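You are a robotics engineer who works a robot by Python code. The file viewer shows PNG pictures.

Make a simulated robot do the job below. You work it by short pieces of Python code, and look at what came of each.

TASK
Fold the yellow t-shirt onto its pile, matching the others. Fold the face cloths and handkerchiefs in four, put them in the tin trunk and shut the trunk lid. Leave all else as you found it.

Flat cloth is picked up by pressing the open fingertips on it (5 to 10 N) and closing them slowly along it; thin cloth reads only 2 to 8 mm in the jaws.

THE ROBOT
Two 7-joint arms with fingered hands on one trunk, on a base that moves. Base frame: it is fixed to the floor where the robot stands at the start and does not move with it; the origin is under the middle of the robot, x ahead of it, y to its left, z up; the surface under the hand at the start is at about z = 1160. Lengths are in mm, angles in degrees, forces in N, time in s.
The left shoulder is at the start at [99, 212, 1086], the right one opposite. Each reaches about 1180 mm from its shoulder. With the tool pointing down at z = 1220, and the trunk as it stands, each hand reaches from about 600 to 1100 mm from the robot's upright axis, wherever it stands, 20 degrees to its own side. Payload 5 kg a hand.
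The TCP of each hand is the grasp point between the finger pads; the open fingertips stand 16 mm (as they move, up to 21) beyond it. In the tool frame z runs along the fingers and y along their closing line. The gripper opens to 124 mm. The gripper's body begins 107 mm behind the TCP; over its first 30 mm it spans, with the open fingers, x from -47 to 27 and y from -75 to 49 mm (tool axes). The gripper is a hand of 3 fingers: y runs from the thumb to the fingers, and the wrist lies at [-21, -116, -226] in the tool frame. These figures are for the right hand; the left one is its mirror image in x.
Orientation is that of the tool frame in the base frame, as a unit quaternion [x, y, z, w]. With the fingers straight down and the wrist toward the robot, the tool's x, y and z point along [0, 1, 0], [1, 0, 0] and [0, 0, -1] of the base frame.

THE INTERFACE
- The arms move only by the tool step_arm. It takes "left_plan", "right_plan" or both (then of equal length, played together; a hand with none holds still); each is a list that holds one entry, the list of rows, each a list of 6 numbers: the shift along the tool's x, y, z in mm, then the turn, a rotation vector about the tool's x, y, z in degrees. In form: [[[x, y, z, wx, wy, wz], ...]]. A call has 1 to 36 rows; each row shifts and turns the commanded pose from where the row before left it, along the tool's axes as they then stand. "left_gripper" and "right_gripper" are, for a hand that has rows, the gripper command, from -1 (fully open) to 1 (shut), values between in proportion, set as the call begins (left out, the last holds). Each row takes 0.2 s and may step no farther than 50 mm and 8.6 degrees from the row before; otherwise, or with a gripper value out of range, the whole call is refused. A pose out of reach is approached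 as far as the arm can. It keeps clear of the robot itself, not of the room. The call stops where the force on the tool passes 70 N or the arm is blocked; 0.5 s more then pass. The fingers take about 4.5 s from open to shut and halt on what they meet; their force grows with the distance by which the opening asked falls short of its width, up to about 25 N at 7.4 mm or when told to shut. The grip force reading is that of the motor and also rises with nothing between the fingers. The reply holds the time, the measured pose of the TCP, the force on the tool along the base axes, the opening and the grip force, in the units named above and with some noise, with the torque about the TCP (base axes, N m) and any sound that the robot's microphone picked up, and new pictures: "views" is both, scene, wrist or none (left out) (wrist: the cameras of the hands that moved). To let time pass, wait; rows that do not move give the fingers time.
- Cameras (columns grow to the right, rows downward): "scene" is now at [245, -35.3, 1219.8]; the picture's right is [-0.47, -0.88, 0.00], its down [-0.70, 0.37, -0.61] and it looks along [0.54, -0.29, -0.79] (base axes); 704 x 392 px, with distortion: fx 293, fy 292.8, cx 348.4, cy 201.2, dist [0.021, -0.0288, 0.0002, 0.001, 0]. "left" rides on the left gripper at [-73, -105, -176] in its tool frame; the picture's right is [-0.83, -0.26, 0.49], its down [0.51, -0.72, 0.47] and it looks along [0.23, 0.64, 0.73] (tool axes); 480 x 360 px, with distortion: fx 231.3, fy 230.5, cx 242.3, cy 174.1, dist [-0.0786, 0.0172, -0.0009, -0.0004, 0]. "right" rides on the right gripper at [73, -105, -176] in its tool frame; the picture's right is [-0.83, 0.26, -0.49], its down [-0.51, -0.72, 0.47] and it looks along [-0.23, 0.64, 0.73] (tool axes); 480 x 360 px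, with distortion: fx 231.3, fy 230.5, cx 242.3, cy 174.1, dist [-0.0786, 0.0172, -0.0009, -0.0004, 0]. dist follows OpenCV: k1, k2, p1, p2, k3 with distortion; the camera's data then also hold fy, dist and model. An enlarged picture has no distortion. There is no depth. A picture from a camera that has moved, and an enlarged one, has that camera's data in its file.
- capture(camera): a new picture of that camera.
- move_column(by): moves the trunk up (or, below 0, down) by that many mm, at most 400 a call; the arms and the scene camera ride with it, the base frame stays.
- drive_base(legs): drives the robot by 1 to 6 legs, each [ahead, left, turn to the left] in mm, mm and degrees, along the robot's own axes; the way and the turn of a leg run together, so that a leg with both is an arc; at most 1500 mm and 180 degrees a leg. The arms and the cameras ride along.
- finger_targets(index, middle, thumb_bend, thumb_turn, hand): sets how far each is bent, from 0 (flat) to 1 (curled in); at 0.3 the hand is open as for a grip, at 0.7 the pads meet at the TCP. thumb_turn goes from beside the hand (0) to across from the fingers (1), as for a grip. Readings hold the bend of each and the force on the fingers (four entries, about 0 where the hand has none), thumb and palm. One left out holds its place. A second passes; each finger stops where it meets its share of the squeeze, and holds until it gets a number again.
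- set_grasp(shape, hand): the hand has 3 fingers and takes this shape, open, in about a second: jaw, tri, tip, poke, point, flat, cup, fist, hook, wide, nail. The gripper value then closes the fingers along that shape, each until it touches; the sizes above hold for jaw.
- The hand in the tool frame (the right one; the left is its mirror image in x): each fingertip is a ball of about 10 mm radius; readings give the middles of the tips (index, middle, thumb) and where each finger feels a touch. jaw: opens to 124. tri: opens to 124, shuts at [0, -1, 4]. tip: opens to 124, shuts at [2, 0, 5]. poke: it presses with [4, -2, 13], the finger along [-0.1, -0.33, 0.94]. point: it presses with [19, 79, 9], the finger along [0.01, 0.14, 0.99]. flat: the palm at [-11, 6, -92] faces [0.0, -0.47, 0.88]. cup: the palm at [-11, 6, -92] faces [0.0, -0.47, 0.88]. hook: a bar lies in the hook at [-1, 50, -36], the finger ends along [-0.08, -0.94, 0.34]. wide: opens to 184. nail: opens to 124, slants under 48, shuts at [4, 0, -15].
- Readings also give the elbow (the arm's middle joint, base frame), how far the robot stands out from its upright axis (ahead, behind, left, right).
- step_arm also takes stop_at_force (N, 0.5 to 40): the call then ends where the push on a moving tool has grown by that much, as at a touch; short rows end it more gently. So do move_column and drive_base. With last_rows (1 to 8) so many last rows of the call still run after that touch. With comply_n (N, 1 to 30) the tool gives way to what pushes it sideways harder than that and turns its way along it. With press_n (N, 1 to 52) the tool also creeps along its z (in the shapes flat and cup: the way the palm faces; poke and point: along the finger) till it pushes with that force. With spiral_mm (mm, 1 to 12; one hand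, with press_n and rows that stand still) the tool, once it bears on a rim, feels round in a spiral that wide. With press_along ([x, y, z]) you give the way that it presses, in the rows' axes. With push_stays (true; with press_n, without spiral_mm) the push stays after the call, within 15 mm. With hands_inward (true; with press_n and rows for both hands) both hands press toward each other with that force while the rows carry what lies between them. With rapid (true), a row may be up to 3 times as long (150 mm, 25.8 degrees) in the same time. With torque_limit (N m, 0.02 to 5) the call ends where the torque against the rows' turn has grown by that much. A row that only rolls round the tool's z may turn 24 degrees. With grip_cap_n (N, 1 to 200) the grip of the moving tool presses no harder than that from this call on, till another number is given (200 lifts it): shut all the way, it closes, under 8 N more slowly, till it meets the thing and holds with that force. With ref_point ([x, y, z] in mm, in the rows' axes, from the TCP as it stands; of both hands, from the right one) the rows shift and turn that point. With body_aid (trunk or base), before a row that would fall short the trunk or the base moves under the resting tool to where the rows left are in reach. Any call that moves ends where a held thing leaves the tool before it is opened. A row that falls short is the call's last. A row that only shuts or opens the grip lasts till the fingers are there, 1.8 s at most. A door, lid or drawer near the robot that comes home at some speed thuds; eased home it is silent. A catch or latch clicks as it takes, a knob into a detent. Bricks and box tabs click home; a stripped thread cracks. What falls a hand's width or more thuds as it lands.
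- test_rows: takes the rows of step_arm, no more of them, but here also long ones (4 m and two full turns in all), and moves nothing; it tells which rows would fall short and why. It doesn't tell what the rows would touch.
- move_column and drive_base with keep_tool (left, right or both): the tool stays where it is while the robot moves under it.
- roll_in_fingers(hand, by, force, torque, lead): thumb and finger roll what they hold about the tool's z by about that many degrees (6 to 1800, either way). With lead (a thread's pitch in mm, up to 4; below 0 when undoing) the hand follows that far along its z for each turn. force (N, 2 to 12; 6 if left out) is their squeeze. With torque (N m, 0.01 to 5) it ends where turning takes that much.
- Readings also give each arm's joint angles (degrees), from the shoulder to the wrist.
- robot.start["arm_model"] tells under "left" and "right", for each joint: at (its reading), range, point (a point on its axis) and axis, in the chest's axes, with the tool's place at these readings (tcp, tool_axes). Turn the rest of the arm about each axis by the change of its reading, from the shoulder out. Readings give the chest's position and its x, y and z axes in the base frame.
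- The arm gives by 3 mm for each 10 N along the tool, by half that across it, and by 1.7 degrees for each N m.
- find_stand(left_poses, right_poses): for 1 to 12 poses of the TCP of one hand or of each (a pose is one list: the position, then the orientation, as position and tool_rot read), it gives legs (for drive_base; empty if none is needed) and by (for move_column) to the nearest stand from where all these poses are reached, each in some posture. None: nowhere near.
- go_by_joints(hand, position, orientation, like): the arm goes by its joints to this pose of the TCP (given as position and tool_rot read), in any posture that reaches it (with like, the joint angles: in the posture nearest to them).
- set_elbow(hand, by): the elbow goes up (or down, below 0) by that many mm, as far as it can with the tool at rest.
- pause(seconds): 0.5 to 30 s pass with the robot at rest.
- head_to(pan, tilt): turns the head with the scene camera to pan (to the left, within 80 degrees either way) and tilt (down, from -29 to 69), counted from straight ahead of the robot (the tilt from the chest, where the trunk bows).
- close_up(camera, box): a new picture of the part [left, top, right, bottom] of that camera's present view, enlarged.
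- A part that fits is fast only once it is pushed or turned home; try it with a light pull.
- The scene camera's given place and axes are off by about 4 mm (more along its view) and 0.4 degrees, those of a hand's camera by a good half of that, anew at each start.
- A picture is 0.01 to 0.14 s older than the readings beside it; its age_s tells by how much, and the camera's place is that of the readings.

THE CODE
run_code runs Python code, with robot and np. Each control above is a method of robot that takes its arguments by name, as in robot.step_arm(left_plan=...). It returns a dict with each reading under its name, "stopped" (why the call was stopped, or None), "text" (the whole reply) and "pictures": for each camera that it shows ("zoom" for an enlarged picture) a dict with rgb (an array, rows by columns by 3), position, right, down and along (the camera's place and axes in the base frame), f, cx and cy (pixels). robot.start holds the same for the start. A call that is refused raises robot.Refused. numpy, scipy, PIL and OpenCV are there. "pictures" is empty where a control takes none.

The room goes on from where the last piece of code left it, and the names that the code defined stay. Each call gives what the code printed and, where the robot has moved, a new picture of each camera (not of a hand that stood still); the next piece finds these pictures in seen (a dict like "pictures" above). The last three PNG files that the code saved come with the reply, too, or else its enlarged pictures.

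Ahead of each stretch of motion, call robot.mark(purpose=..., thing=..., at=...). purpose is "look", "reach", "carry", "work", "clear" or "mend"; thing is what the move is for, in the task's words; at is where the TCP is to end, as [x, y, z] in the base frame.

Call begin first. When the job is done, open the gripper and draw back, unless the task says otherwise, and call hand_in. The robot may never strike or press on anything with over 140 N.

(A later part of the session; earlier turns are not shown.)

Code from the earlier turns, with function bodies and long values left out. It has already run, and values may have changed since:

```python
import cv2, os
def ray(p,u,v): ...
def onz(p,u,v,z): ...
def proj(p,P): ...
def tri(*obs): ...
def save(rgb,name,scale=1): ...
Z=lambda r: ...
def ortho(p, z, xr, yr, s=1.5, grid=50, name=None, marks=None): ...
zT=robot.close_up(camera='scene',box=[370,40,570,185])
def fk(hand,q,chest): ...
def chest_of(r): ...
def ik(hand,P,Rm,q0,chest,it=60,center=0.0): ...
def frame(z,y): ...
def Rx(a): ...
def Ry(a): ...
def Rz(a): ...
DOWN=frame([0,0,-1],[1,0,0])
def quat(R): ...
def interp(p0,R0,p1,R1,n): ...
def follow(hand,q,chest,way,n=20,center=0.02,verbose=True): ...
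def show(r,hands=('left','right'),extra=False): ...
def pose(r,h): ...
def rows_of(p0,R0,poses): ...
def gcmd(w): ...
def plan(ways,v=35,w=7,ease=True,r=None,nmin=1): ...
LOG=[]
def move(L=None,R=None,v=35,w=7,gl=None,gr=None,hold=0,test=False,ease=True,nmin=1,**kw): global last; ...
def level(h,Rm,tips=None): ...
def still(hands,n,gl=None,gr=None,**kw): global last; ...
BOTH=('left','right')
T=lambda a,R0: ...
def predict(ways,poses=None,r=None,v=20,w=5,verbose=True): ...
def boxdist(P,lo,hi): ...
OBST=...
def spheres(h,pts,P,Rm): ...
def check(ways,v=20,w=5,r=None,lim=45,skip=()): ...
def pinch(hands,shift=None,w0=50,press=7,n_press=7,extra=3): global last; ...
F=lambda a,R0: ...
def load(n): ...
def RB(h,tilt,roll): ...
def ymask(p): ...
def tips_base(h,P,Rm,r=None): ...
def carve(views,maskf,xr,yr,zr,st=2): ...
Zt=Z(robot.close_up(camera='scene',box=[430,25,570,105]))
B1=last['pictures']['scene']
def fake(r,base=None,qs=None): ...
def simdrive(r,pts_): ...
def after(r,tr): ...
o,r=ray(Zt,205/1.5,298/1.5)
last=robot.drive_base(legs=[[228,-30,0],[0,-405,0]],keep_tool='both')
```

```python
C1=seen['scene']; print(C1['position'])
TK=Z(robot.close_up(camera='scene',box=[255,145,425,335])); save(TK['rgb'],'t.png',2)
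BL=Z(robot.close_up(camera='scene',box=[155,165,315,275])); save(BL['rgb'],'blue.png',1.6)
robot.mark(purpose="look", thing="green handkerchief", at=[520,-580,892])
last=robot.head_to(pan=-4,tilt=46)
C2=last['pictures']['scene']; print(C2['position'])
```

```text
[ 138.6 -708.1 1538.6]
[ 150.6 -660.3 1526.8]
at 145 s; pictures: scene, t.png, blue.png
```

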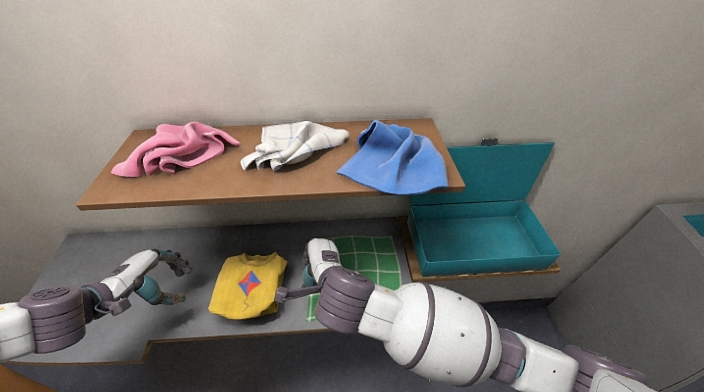

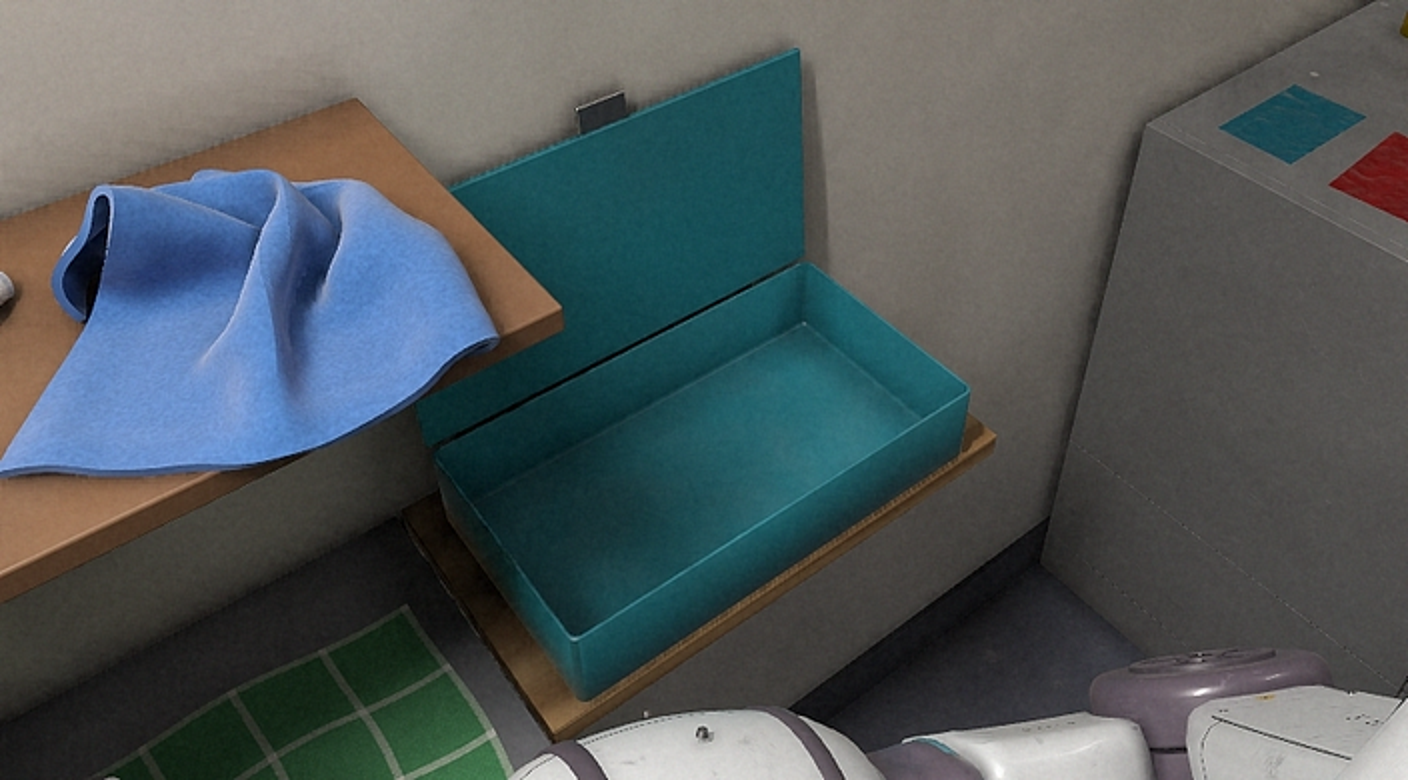

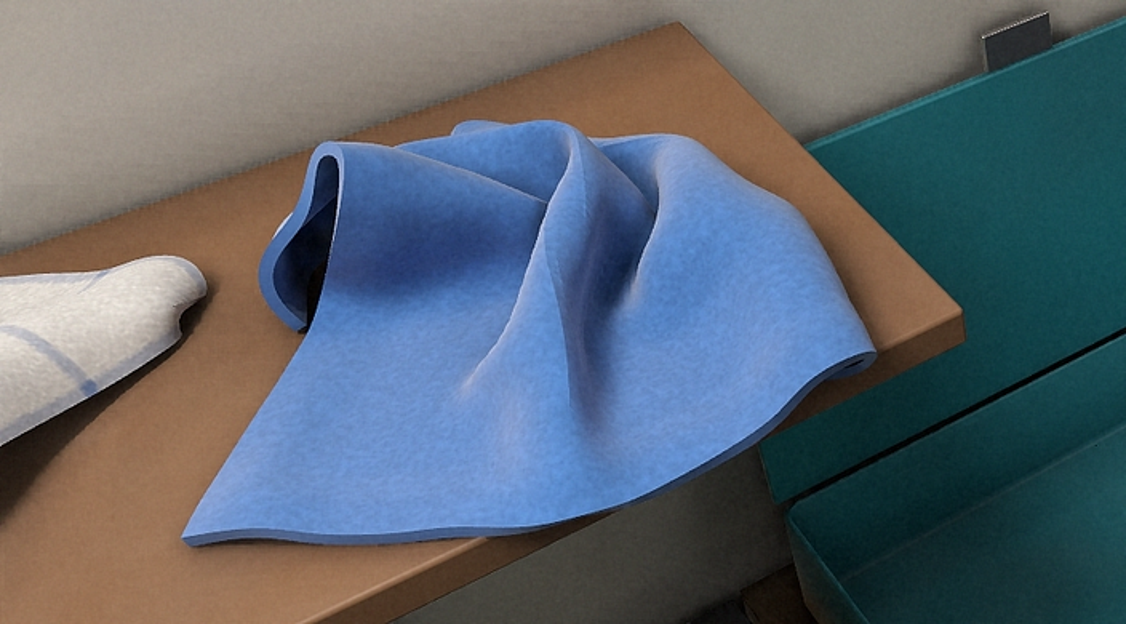

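```python
T=Z(zT)
print('rim fl',tri((TK,574/2,637/2),(T,358,292)))
print('rim fr',tri((TK,970/2,389/2),(T,478,212)))
print('rim br',tri((TK,807/2,264/2),(T,342,181)))
print('rim bl',tri((TK,434/2,455/2),(T,209,246)))
print('floor br',tri((TK,805/2,323/2),(T,335,225)))
print('lid tr',tri((TK,799/2,48/2),(Zt,904/1.5,187/1.5)))
for n,(u,v) in dict(tabl=(576,108),tabr=(625,92)).items():
    o,r=ray(TK,u/2,v/2); print(n,[(o+r*(x-o[0])/r[0]).round() for x in (750,760,766)])
G=Z(robot.close_up(camera='scene',box=[290,215,430,335])); 
ortho(G,801,(400,780),(-900,-490),s=2.2,grid=20,name='o1.png')
ortho(seen['right'],801,(400,780),(-900,-490),s=2.2,grid=20,name='o2.png')
SH2=Z(robot.close_up(camera='scene',box=[95,105,365,200])); save(SH2['rgb'],'s.png',2)
Rt=lambda a,R0:Rx(a)@R0
```

```text
rim fl (array([ 550.6, -893.3,  874.2]), [0.7, 0.7])
rim fr (array([  549.7, -1244.3,   878.5]), [1.3, 1.3])
rim br (array([  745.5, -1244.6,   876.3]), [3.7, 3.7])
rim bl (array([ 744.6, -891.4,  872.7]), [2.5, 2.5])
floor br (array([  740.7, -1242.4,   810.6]), [2.3, 2.3])
lid tr (array([  764.2, -1243.5,  1078.5]), [2.2, 2.2])
tabl [array([  750., -1039.,  1108.]), array([  760., -1045.,  1101.]), array([  766., -1048.,  1096.])]
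tabr [array([  750., -1078.,  1106.]), array([  760., -1084.,  1099.]), array([  766., -1088.,  1094.])]
at 145 s; pictures: o1.png, o2.png, s.png
```

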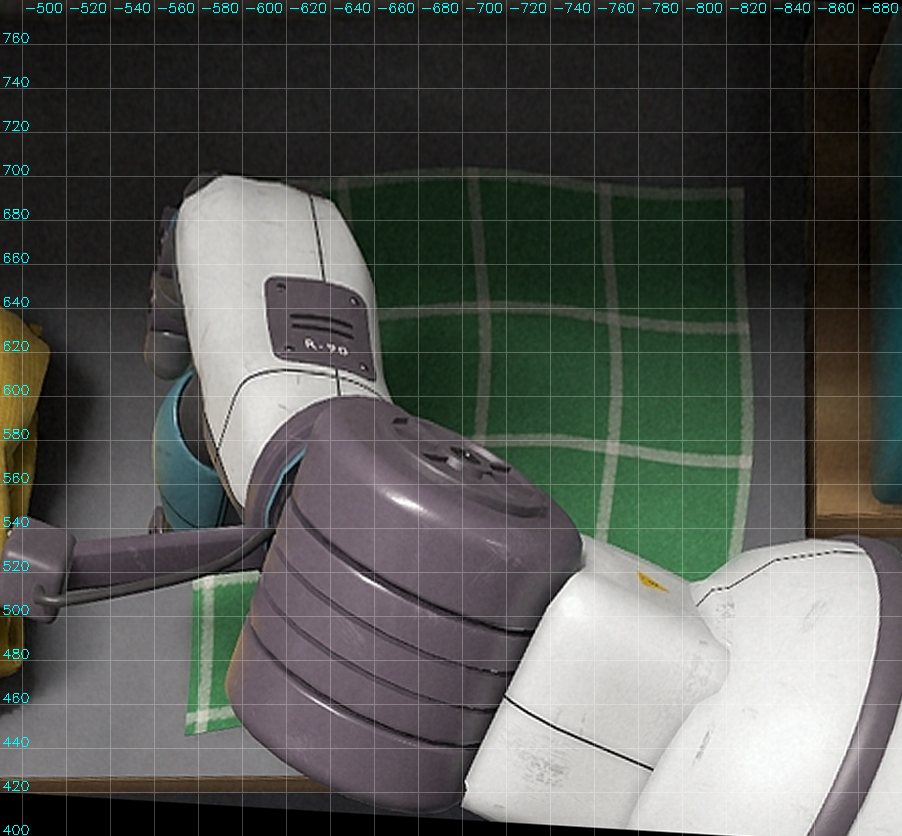

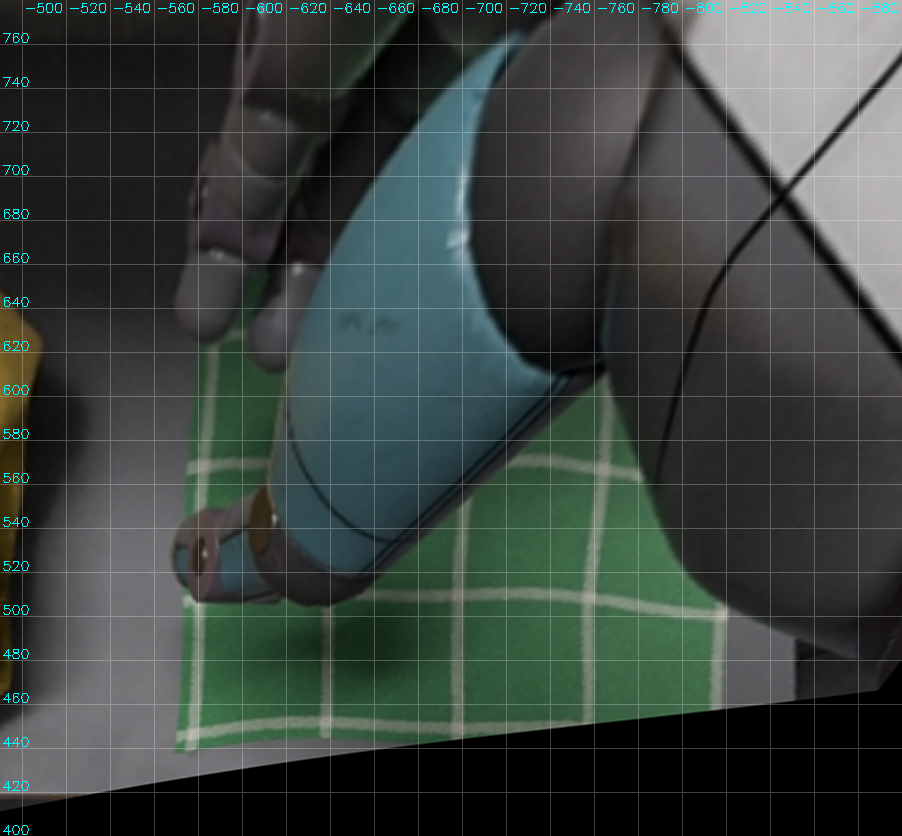

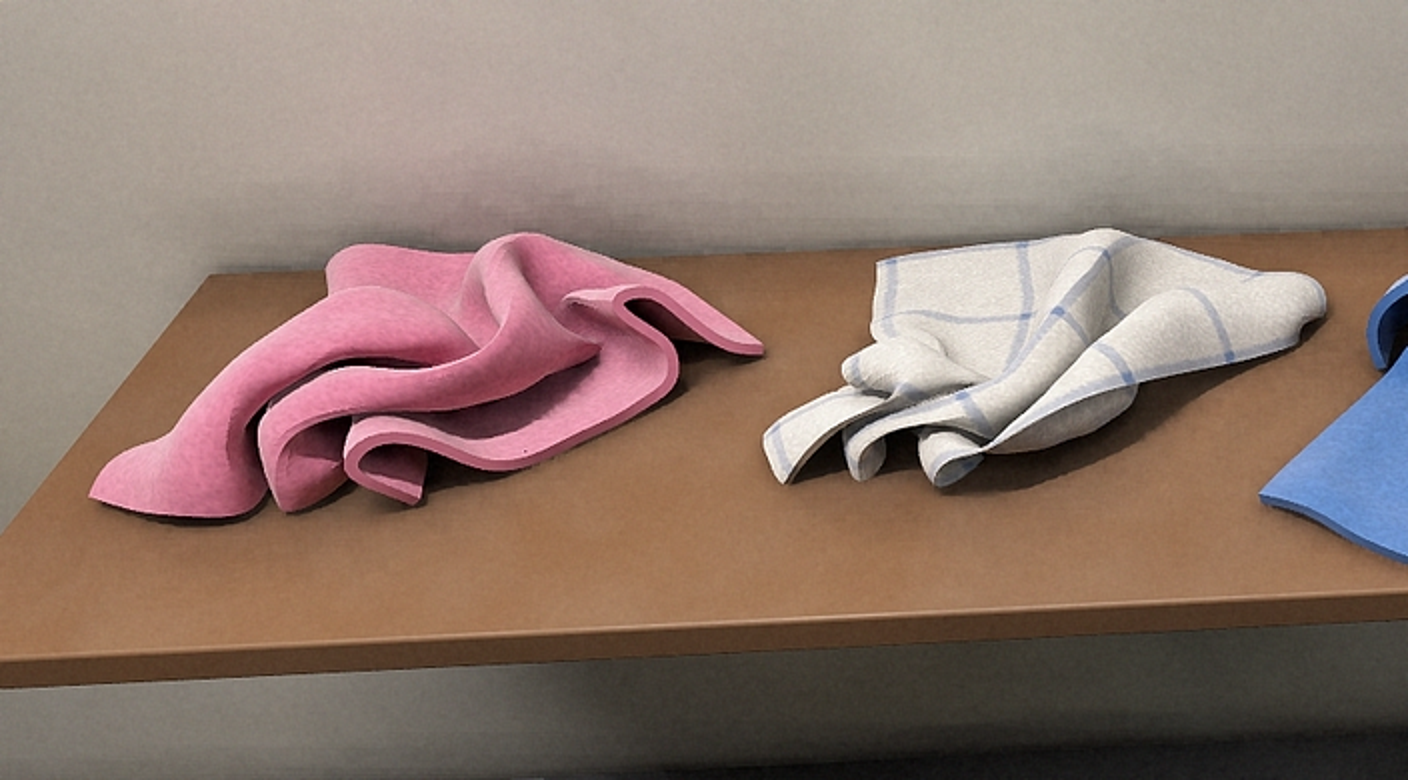

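```python
OBST['trunk']=([548,-1246,800],[747,-891,878]); OBST['lid']=([742,-1246,878],[770,-891,1105])
TIPS={'right':np.array([[8.5,24.5,5],[-15.6,24.5,4.6],[0,-26,4.2]]),'left':np.array([[-8.5,24.5,5],[15.6,24.5,4.6],[0,-26,4.2]])}
SL=level('left',Rz(-10)@DOWN); SR=level('right',Rz(10)@DOWN)
wL=[([500,-345,935],F(18,Rx(-12)@SL)),([520,-520,930],F(15,Rx(-4)@SL)),([610,-597,872],F(6,SL)),([668,-601,840],SL)]
wR=[([535,-650,895],F(12,Rx(12)@SR)),([560,-760,890],F(12,Rx(4)@SR)),([620,-800,866],F(6,SR)),([666,-803,840],SR)]
tr=check(dict(left=wL,right=wR),lim=60); f=after(last,tr)
fold=[(668,817,0),(655,850,10),(610,895,28),(540,890,32),(495,848,32),(478,826,32)]
tr=check(dict(left=[([x,-601,z],F(a,SL)) for x,z,a in fold],right=[([x,-803,z],F(a,SR)) for x,z,a in fold]),r=f,lim=60); f=after(f,tr)
move(L=wL+[([x,-601,z],F(a,SL)) for x,z,a in fold],R=wR+[([x,-803,z],F(a,SR)) for x,z,a in fold],v=25,test=True);
```

```text
left 25 rows; end q [  92.   35. -115.  106.   28.  -55.   90.] elb [ 430. -189. 1273.] err 0.0 minmargin J4 6 | near: {'shelf': (-50, 'fore', 24), 'wall': (47, 'hand', 24)}
right 25 rows; end q [ 52.  47. -64. 109.  26. -63.  54.] elb [  279. -1192.  1102.] err 0.0 minmargin J4 14 | near: {'shelf': (10, 'wrist', 22), 'wall': (49, 'hand', 24), 'bracketR': (58, 'flange', 24)}
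  arm-arm (42, 'cam', 'cam', 22)
left 16 rows; end q [  71.   38. -124.  127.  -32.  -92.  108.] elb [ 361. -170. 1142.] err 0.0 minmargin J4 15 | near: {'shelf': (-50, 'fore', 0), 'wall': (47, 'hand', 1), 'tableR': (56, 'thumb', 15), 'pile': (56, 'hand', 15)}
right 16 rows; end q [ 20.  55. -65. 129. -44. -61.  85.] elb [   97. -1241.  1064.] err 0.0 minmargin J4 12 | near: {'shelf': (26, 'wrist', 0), 'wall': (47, 'hand', 1), 'tableR': (56, 'thumb', 15), 'trunk': (58, 'hand', 1)}
  arm-arm (44, 'cam', 'cam', 0)
31 rows; every row is in reach
left fingertips at the last pose, as now bent (base frame): [[506.0, -616.0, 839.0], [510.0, -592.0, 842.0], [452.0, -596.0, 806.0]]
right fingertips at the last pose, as now bent (base frame): [[506.0, -789.0, 839.0], [509.0, -813.0, 841.0], [452.0, -809.0, 805.0]]
at 145 s; pictures: scene
```

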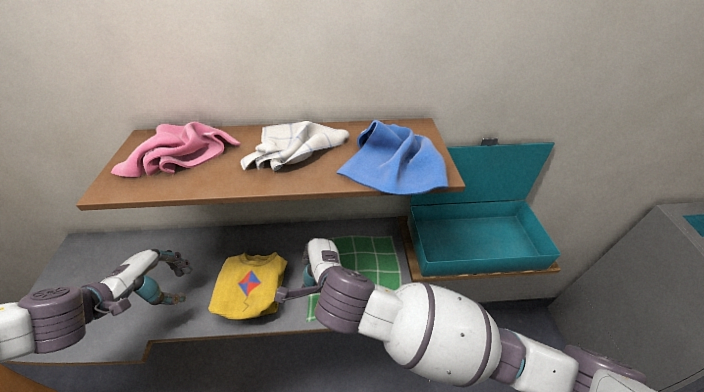

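```python
def elbow_sim(r,h,by):
    c=chest_of(r); q=np.array(r[h+'_joint angles'],float); P,Rm,pts,axs=fk(h,q,c); z0=pts[3][2]
    for k in range(600):
        p,R,pts,axs=fk(h,q,c)
        if abs(pts[3][2]-z0)>=abs(by): break
        J=np.vstack([np.cross(axs,p-pts).T/300,axs.T]); n=np.linalg.svd(J)[2][-1]
        dz=(fk(h,q+n*0.5,c)[2][3][2]-pts[3][2])
        q,e,ea,_=ik(h,P,Rm,q+n*0.6*np.sign(dz*by),c)
    return fake(r,None,{h:q})
for by in (-200,-280,-340):
    g=elbow_sim(last,'left',by); print(by,np.round(g['left_joint angles']),fk('left',g['left_joint angles'],chest_of(g))[2][3])
    tr=check(dict(left=wL,right=wR),lim=45,r=g); f=after(g,tr)
    tr=check(dict(left=[([x,-601,z],F(a,SL)) for x,z,a in fold],right=[([x,-803,z],F(a,SR)) for x,z,a in fold]),r=f,lim=45)
```

```text
-200 [-15.  60.   4. 123.  39. -37.  47.] [ -46.9  -30.7 1129.5]
left 25 rows; end q [ 32.  19. -34. 106.  10. -77.  28.] elb [ 214. -304.  938.] err 0.0 minmargin J4 6 | near: {'shelf': (8, 'wrist', 21)}
right 25 rows; end q [ 52.  47. -64. 109.  26. -63.  54.] elb [  279. -1192.  1102.] err 0.0 minmargin J4 14 | near: {'shelf': (10, 'wrist', 22)}
  arm-arm (42, 'cam', 'cam', 22)
left 16 rows; end q [ -5.  24. -35. 127. -41. -45.  48.] elb [ -69. -268.  925.] err 0.0 minmargin J4 15 | near: {'shelf': (26, 'wrist', 0)}
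right 16 rows; end q [ 20.  55. -65. 129. -44. -61.  85.] elb [   97. -1241.  1064.] err 0.0 minmargin J4 12 | near: {'shelf': (26, 'wrist', 0)}
  arm-arm (44, 'cam', 'cam', 0)
-280 [-12.  47.  10. 123.  44. -46.  31.] [ -69.7  -92.4 1049.7]
left 25 rows; end q [ 28.  13. -27. 106.   7. -78.  20.] elb [ 192. -351.  916.] err 0.0 minmargin J4 6 | near: {'shelf': (8, 'wrist', 21)}
right 25 rows; end q [ 52.  47. -64. 109.  26. -63.  54.] elb [  279. -1192.  1102.] err 0.0 minmargin J4 14 | near: {'shelf': (10, 'wrist', 22)}
  arm-arm (42, 'cam', 'cam', 22)
left 16 rows; end q [-10.  16. -28. 127. -37. -39.  36.] elb [-113. -329.  917.] err 0.0 minmargin J4 15 | near: {'shelf': (26, 'wrist', 0), 'pile': (43, 'fore', 1)}
right 16 rows; end q [ 20.  55. -65. 129. -44. -61.  85.] elb [   97. -1241.  1064.] err 0.0 minmargin J4 12 | near: {'shelf': (26, 'wrist', 0)}
  arm-arm (44, 'cam', 'cam', 0)
-340 [ -9.  36.  15. 123.  46. -55.  20.] [ -72.8 -157.4  989.6]
left 25 rows; end q [ 25.   7. -21. 106.   4. -79.  13.] elb [ 174. -397.  903.] err 0.0 minmargin J4 6 | near: {'shelf': (8, 'wrist', 21)}
right 25 rows; end q [ 52.  47. -64. 109.  26. -63.  54.] elb [  279. -1192.  1102.] err 0.0 minmargin J4 14 | near: {'shelf': (10, 'wrist', 22)}
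  arm-arm (42, 'cam', 'cam', 22)
left 16 rows; end q [-14.   9. -23. 127. -31. -34.  25.] elb [-141. -382.  917.] err 0.0 minmargin J4 15 | near: {'shelf': (26, 'wrist', 0), 'pile': (41, 'fore', 1)}
right 16 rows; end q [ 20.  55. -65. 129. -44. -61.  85.] elb [   97. -1241.  1064.] err 0.0 minmargin J4 12 | near: {'shelf': (26, 'wrist', 0)}
  arm-arm (44, 'cam', 'cam', 0)
at 145 s; pictures: none, as the robot has not moved
```

```python
wLa=[([495,-345,935],F(18,Rx(-12)@SL)),([515,-520,930],F(16,Rx(-4)@SL)),([545,-590,890],F(14,SL))]
wRa=[([530,-650,895],F(13,Rx(12)@SR)),([540,-760,890],F(14,Rx(4)@SR)),([545,-800,890],F(14,SR))]
wLb=[([620,-599,852],F(10,SL)),([668,-601,832],F(3,SL))]
wRb=[([620,-802,852],F(10,SR)),([666,-803,832],F(3,SR))]
tr=check(dict(left=wLa,right=wRa),lim=60); f0=after(last,tr)
for by in (-120,-170):
    g=elbow_sim(f0,'left',by); print(by,np.round(g['left_joint angles']),fk('left',g['left_joint angles'],chest_of(g))[2][3])
    tr=check(dict(left=wLb,right=wRb),lim=45,r=g); f=after(g,tr)
    tr=check(dict(left=[([x,-601,z],F(a,SL)) for x,z,a in fold],right=[([x,-803,z],F(a,SR)) for x,z,a in fold]),r=f,lim=45)
```

```text
left 19 rows; end q [  87.   43. -117.  130.    2.  -76.  101.] elb [ 384. -138. 1246.] err 0.0 minmargin J4 6 | near: {}
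right 19 rows; end q [ 40.  56. -64. 132.   0. -67.  68.] elb [  194. -1243.  1105.] err 0.0 minmargin J4 12 | near: {}
  arm-arm (52, 'cam', 'cam', 18)
-120 [ 60.  47. -87. 130.  -1. -76.  80.] [ 293.8 -116.2 1125.8]
left 8 rows; end q [ 67.  39. -85. 107.  20. -63.  71.] elb [ 354. -167. 1135.] err 0.0 minmargin J4 16 | near: {'shelf': (8, 'fore', 7)}
right 8 rows; end q [ 51.  47. -65. 109.  21. -60.  56.] elb [  272. -1194.  1098.] err 0.0 minmargin J4 14 | near: {'shelf': (30, 'wrist', 7)}
  arm-arm (44, 'cam', 'cam', 4)
left 16 rows; end q [ 46.  45. -95. 127. -40. -79.  90.] elb [ 230. -129. 1056.] err 0.0 minmargin J4 15 | near: {'shelf': (7, 'fore', 0)}
right 16 rows; end q [ 21.  55. -66. 129. -44. -62.  85.] elb [  101. -1242.  1066.] err 0.0 minmargin J4 12 | near: {'shelf': (31, 'wrist', 2)}
  arm-arm (44, 'cam', 'cam', 0)
-170 [ 48.  46. -73. 130.  -2. -76.  70.] [ 250.3 -124.7 1075. ]
left 8 rows; end q [ 56.  37. -72. 107.  18. -66.  61.] elb [ 319. -178. 1081.] err 0.0 minmargin J4 16 | near: {'shelf': (29, 'fore', 7)}
right 8 rows; end q [ 51.  47. -65. 109.  21. -60.  56.] elb [  272. -1194.  1098.] err 0.0 minmargin J4 14 | near: {'shelf': (30, 'wrist', 7)}
  arm-arm (44, 'cam', 'cam', 4)
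left 16 rows; end q [ 33.  45. -81. 127. -42. -73.  83.] elb [ 168. -132. 1022.] err 0.0 minmargin J4 15 | near: {'shelf': (30, 'fore', 0)}
right 16 rows; end q [ 21.  55. -66. 129. -44. -62.  85.] elb [  101. -1242.  1066.] err 0.0 minmargin J4 12 | near: {'shelf': (31, 'wrist', 2)}
  arm-arm (44, 'cam', 'cam', 0)
at 145 s; pictures: none, as the robot has not moved
```

```python
def minclear(tr,skip=('tableL','tableR','pile')):
    m=1e9
    for h in tr:
        for q,pts,P,Rm,e in tr[h]:
            for c,rad,n in spheres(h,pts,P,Rm):
                for o,(lo,hi) in OBST.items():
                    if o not in skip: m=min(m,boxdist(c,lo,hi)-rad)
    return m
robot.mark(purpose="reach", thing="green handkerchief", at=[666,-803,832])
move(L=wLa,R=wRa,v=28,w=6,gl=gcmd(30),gr=gcmd(30)); show(last)
last=robot.set_elbow(hand='left',by=round(1050-last['left_elbow'][2])); show(last,['left'])
tr=check(dict(left=wLb,right=wRb),lim=45)
if minclear(tr)>20:
    move(L=wLb,R=wRb,v=18,w=5); show(last)
    ortho(robot.capture(camera='right')['pictures']['right'],801,(560,780),(-880,-540),s=2.6,grid=20,name='o1.png')
    ortho(robot.capture(camera='left')['pictures']['left'],801,(560,780),(-880,-540),s=2.6,grid=20,name='o2.png')
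```

```text
t 148.9 stopped: None
  left pos [545.2, -589.9, 890.3] F [-0.2, 0.5, 0.4] w 29.4 gf 0.1 ff [0.1, 0.0, 0.0, 0.0, 0.1, 0.1]
     q [86.5, 43.2, -116.4, 129.5, 2.4, -75.5, 100.7] elb [384.0, -137.0, 1245.9] tips [[-8.8, 24.8, 4.6], [15.0, 24.6, 4.4], [-0.1, -25.3, 4.3]]
  right pos [545.8, -799.8, 889.5] F [-0.1, -0.3, 0.0] w 29.9 gf 0.1 ff [0.0, 0.0, 0.0, 0.0, 0.0, 0.0]
     q [39.4, 55.5, -63.4, 131.5, -0.1, -67.1, 67.7] elb [193.0, -1242.0, 1102.9] tips [[7.1, 23.9, 4.9], [-16.1, 24.8, 5.4], [0.1, -26.2, 2.6]]
   left joints allow a turn about the tool's z of : [80.0, -80.0]
   right joints allow a turn about the tool's z of : [90.0, -280.0]
   stops so far : 2
t 151.5 stopped: None
  left pos [545.0, -589.7, 890.3] F [-0.1, 0.2, 0.2] w 29.4 gf 0.1 ff [0.0, 0.0, 0.0, 0.0, 0.0, 0.0]
     q [41.5, 43.8, -65.7, 129.7, -2.1, -75.7, 64.7] elb [225.1, -135.0, 1046.0] tips [[-8.8, 24.8, 4.6], [15.0, 24.6, 4.4], [-0.1, -25.3, 4.3]]
   stops so far : 2
left 8 rows; end q [ 51.  36. -65. 107.  17. -68.  56.] elb [ 299. -189. 1052.] err 0.0 minmargin J4 15 | near: {'shelf': (30, 'wrist', 7)}
right 8 rows; end q [ 51.  47. -64. 109.  21. -61.  56.] elb [  271. -1193.  1095.] err 0.0 minmargin J4 13 | near: {'shelf': (30, 'wrist', 7)}
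  arm-arm (44, 'cam', 'cam', 4)
t 153.7 stopped: None
  left pos [668.7, -601.6, 832.6] F [0.0, 0.3, -0.2] w 29.4 gf 0.0 ff [0.0, 0.0, 0.0, 0.0, 0.0, 0.0]
     q [50.3, 35.4, -64.2, 106.6, 16.0, -67.9, 55.7] elb [297.1, -191.1, 1050.0] tips [[-8.8, 24.8, 4.6], [15.0, 24.6, 4.4], [-0.1, -25.3, 4.3]]
  right pos [665.0, -802.9, 832.2] F [0.3, -0.7, -0.2] w 29.9 gf 0.0 ff [0.0, 0.1, 0.1, 0.0, 0.0, 0.0]
     q [50.1, 46.9, -64.2, 109.3, 21.1, -60.7, 55.3] elb [270.0, -1192.2, 1094.9] tips [[7.1, 23.9, 4.9], [-16.1, 24.8, 5.4], [0.1, -26.2, 2.6]]
   left joints allow a turn about the tool's z of : [220.0, -70.0]
   right joints allow a turn about the tool's z of : [80.0, -220.0]
   stops so far : 2
at 154 s; pictures: scene, right, left, o1.png, o2.png
```

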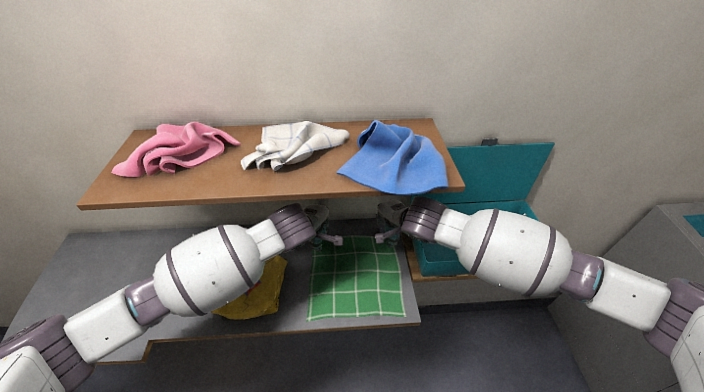

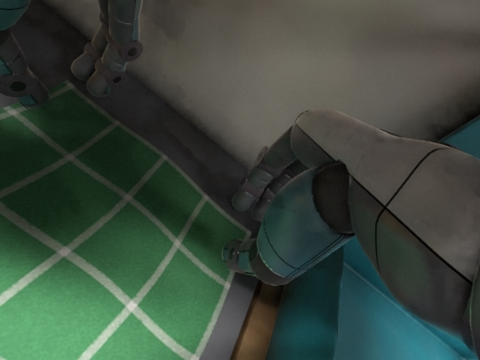

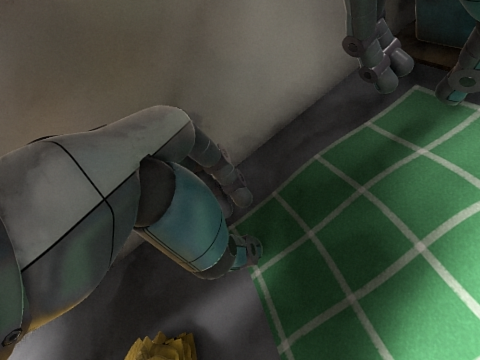

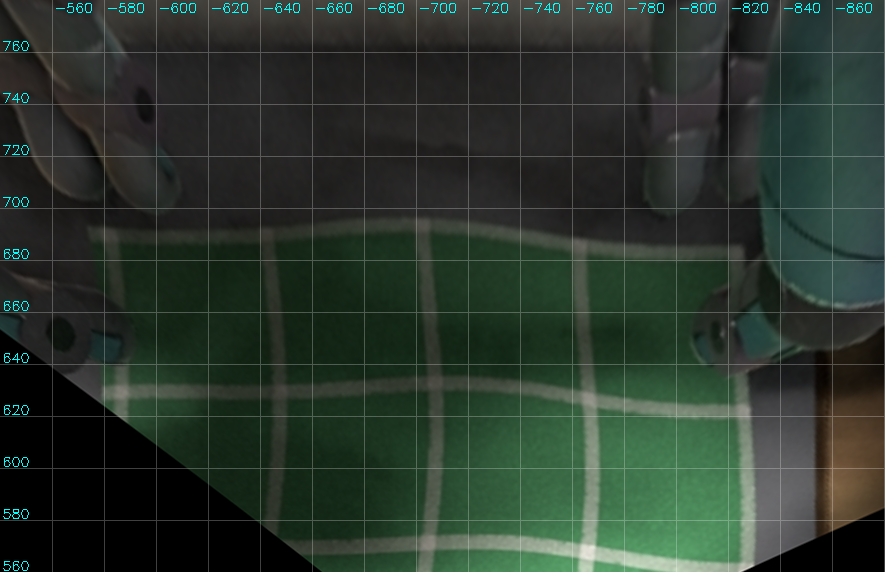

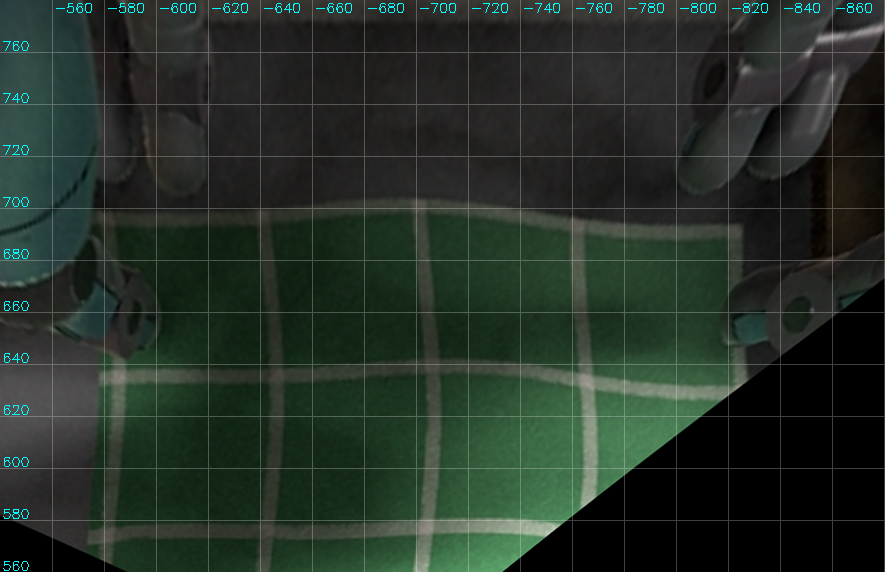

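```python
def pinch(hands,shift=None,w0=50,press=7,n_press=7,extra=3,quiet=True):
    global last
    still(hands,n_press,press_n=press)
    print('pressed',[(h,last[h+'_position'],last[h+'_wrist_force'],last[h+'_finger forces']) for h in hands])
    n=int(np.ceil(w0/124*4.5/0.2))
    a={}
    for h in hands:
        p,Rm=pose(last,h); d=np.array(shift[h],float) if shift else np.zeros(3)
        a[h+'_plan']=[[[round(float(x),3) for x in Rm.T@d/n]+[0,0,0]]*n+[[0]*6]*extra]; a[h+'_gripper']=1
    last=robot.step_arm(**a,press_n=press); LOG.append(last); show(last,hands)
def handzoom(box=(170,150,330,300),name='hz.png',hands=BOTH,gain=1.0,scale=1.6):
    ims=[]
    for h in hands:
        b=list(box) if h=='right' else [484-box[2],box[1],484-box[0],box[3]]
        ims.append(Z(robot.close_up(camera=h,box=b))['rgb'])
    hmin=min(i.shape[0] for i in ims); im=np.hstack([i[:hmin] for i in ims]).astype(float)
    save(np.clip(255*(im/255)**(1/gain),0,255),name,scale)
move(L=[([676,-599,821],SL)],R=[([663,-804,821],SR)],v=6)
robot.mark(purpose="work", thing="green handkerchief", at=[650,-806,816])
pinch(BOTH,shift=dict(left=-13*SL[:,1]*[1,1,0],right=-13*SR[:,1]*[1,1,0]),w0=30,press=6,n_press=6)
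handzoom(gain=1.6)
```

```text
pressed [('left', [675.7, -598.9, 817.3], [0.3, 0.6, 7.4], [0.1, 0.0, 0.0, 0.0, 3.9, 0.0]), ('right', [662.8, -804.2, 815.2], [0.7, 0.6, 5.9], [0.1, 0.0, 0.0, 0.1, 5.5, 0.1])]
t 159.2 stopped: None
  left pos [662.8, -596.2, 816.8] F [-1.4, 1.2, 4.4] w 0.0 gf 24.4 ff [0.0, 0.0, 0.0, 0.0, 0.0, 0.1]
     q [50.6, 35.5, -64.8, 105.0, 19.3, -67.7, 54.7] elb [298.1, -189.8, 1050.9] tips [[-10.3, 1.4, 5.4], [14.5, 0.9, 3.9], [1.3, -7.5, 3.2]]
  right pos [650.3, -805.5, 814.5] F [0.4, 0.8, 2.8] w 0.0 gf 25.0 ff [0.1, 0.0, 0.0, 0.1, 0.0, 0.0]
     q [49.8, 47.2, -65.1, 108.6, 23.4, -60.5, 55.0] elb [267.1, -1193.9, 1094.0] tips [[7.7, 4.1, 4.9], [-15.5, -0.2, 2.9], [-2.1, -5.5, 2.7]]
   left_mean force : [-1.62, 0.34, 4.83]
   right_mean force : [-1.16, -0.07, 4.69]
   left joints allow a turn about the tool's z of : [220.0, -70.0]
   right joints allow a turn about the tool's z of : [80.0, -220.0]
   stops so far : 2
at 160 s; pictures: scene, right, left, hz.png
```

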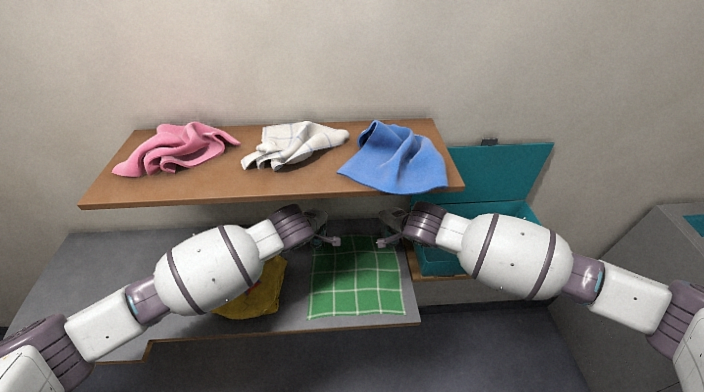

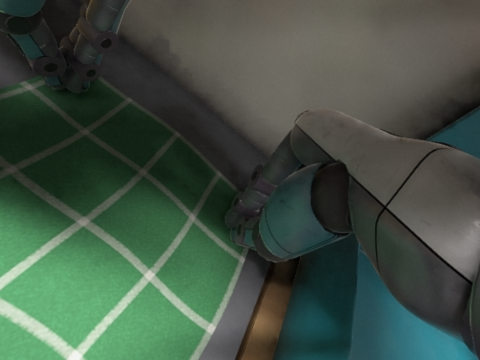

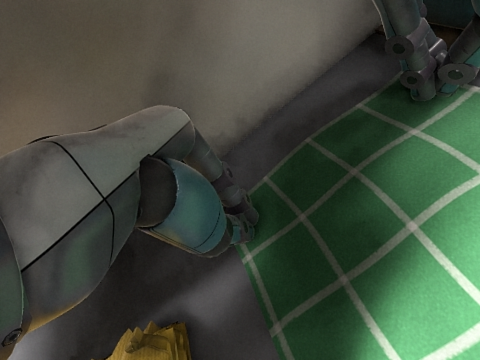

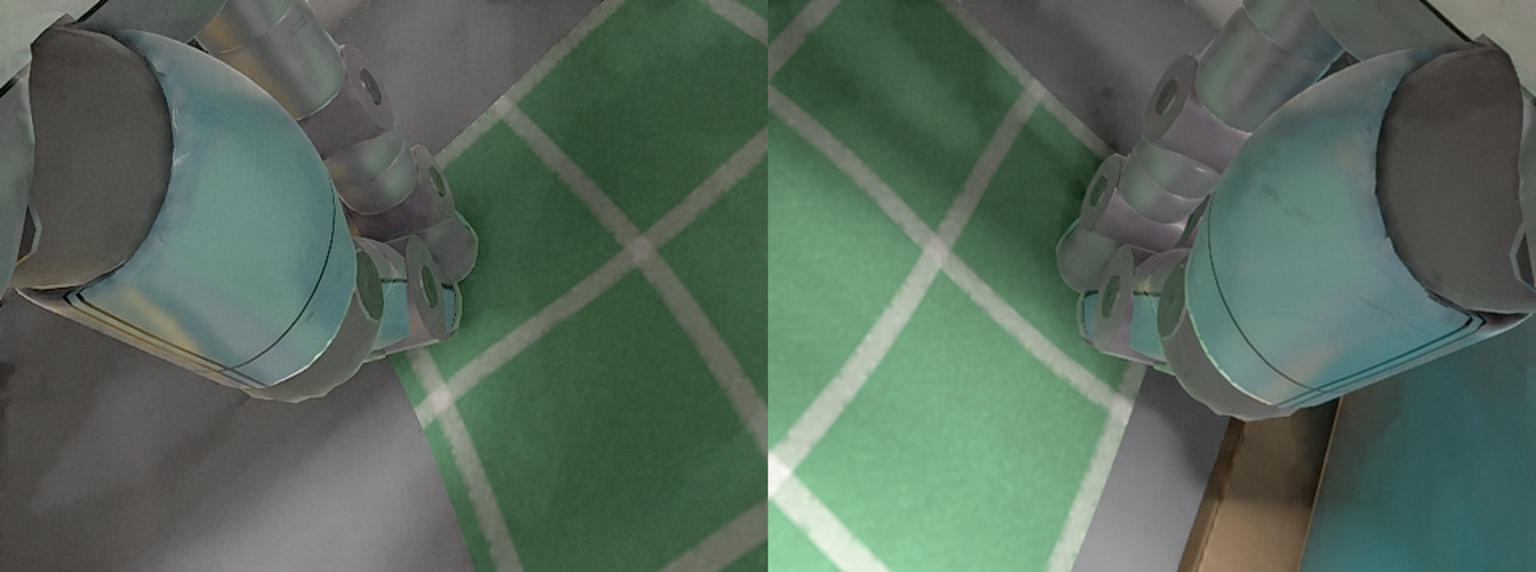

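```python
robot.mark(purpose="mend", thing="green handkerchief", at=[654,-804,816])
SL2=F(-2.5,SL); SR2=F(-2.5,SR)
pl,Rl=pose(last,'left'); pr,Rr=pose(last,'right')
move(L=[(pl+[0,0,9],Rl),([666,-599,824],SL2),([666,-599,821],SL2)],R=[(pr+[0,0,10],Rr),([653,-804,823],SR2),([653,-804,820],SR2)],v=[4,2,2],w=2,gl=gcmd(36),gr=gcmd(36),ease=False,nmin=8)
still(BOTH,7,press_n=9); show(last)
handzoom(gain=1.6)
```

```text
t 165.3 stopped: None
  left pos [666.4, -599.6, 817.2] F [1.0, 0.8, 9.4] w 34.8 gf 0.2 ff [2.0, 0.0, 0.1, 0.1, 0.0, 0.0]
     q [51.2, 34.7, -64.3, 103.7, 21.6, -68.2, 53.5] elb [304.2, -196.1, 1052.1] tips [[-8.3, 27.1, 5.3], [16.0, 27.7, 5.9], [-0.7, -29.3, 3.6]]
  right pos [652.9, -805.0, 814.9] F [-0.4, -0.7, 9.1] w 35.6 gf 0.1 ff [0.2, 0.0, 0.0, 0.0, 0.0, 0.0]
     q [50.6, 46.5, -64.9, 107.5, 26.2, -61.5, 53.4] elb [272.9, -1190.2, 1095.1] tips [[8.9, 27.3, 5.1], [-15.2, 27.5, 4.8], [0.8, -29.9, 4.8]]
   left_mean force : [0.63, 0.14, 8.34]
   left_touch : [[-13.7, 28.5, 16.4], None, None]
   right_mean force : [0.21, -0.06, 7.72]
   left joints allow a turn about the tool's z of : [210.0, -70.0]
   right joints allow a turn about the tool's z of : [120.0, -210.0]
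   stops so far : 2
at 165 s; pictures: scene, right, left, hz.png
```

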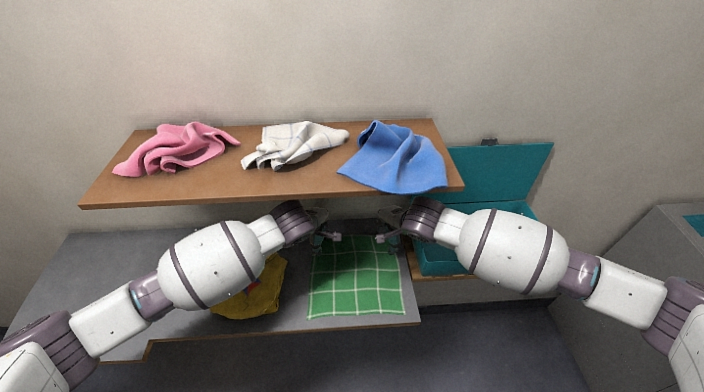

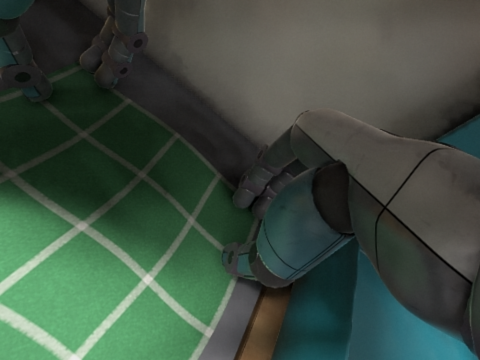

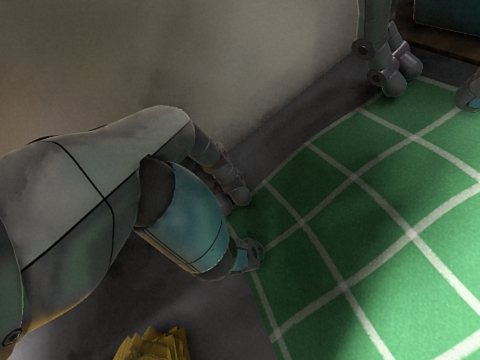

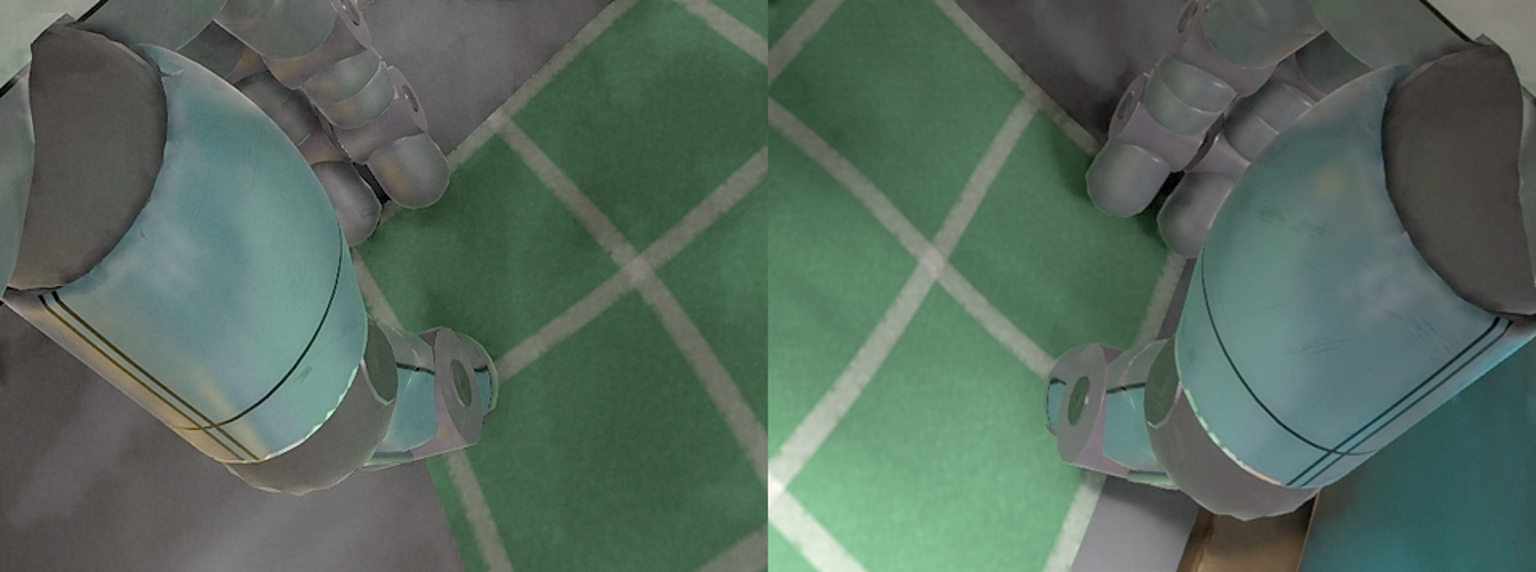

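```python
def shut(hands,shift=None,w0=36,press=9,extra=3):
    global last
    n=int(np.ceil(w0/124*4.5/0.2)); a={}
    for h in hands:
        p,Rm=pose(last,h); d=np.array(shift[h],float) if shift else np.zeros(3)
        a[h+'_plan']=[[[round(float(x),3) for x in Rm.T@d/n]+[0,0,0]]*n+[[0]*6]*extra]; a[h+'_gripper']=1
    last=robot.step_arm(**a,press_n=press); LOG.append(last); show(last,hands)
robot.mark(purpose="work", thing="green handkerchief", at=[642,-806,815])
shut(BOTH,shift=dict(left=-12*SL[:,1]*[1,1,0],right=-12*SR[:,1]*[1,1,0]),w0=36,press=9)
handzoom(gain=1.6)
```

```text
t 167.7 stopped: None
  left pos [654.8, -598.7, 816.4] F [-0.2, -0.4, 7.7] w 0.0 gf 25.2 ff [0.0, 0.1, 0.1, 0.0, 0.0, 0.0]
     q [50.5, 35.3, -64.2, 105.2, 21.5, -69.0, 53.9] elb [298.9, -192.0, 1049.9] tips [[-10.0, 3.6, 4.8], [15.2, 3.7, 3.5], [1.6, -5.2, 3.7]]
  right pos [641.4, -806.5, 814.6] F [0.4, -1.4, 7.6] w 0.0 gf 24.9 ff [0.0, 0.0, 0.0, 0.0, 0.0, 0.0]
     q [49.8, 47.3, -64.8, 109.0, 25.8, -62.1, 53.9] elb [267.0, -1195.1, 1095.1] tips [[10.7, 6.6, 5.9], [-15.6, -2.2, 3.1], [0.3, -3.1, 2.3]]
   left_mean force : [0.2, -1.51, 8.24]
   right_mean force : [1.25, 1.47, 8.33]
   left joints allow a turn about the tool's z of : [220.0, -70.0]
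   right joints allow a turn about the tool's z of : [120.0, -220.0]
   stops so far : 2
at 168 s; pictures: scene, right, left, hz.png
```

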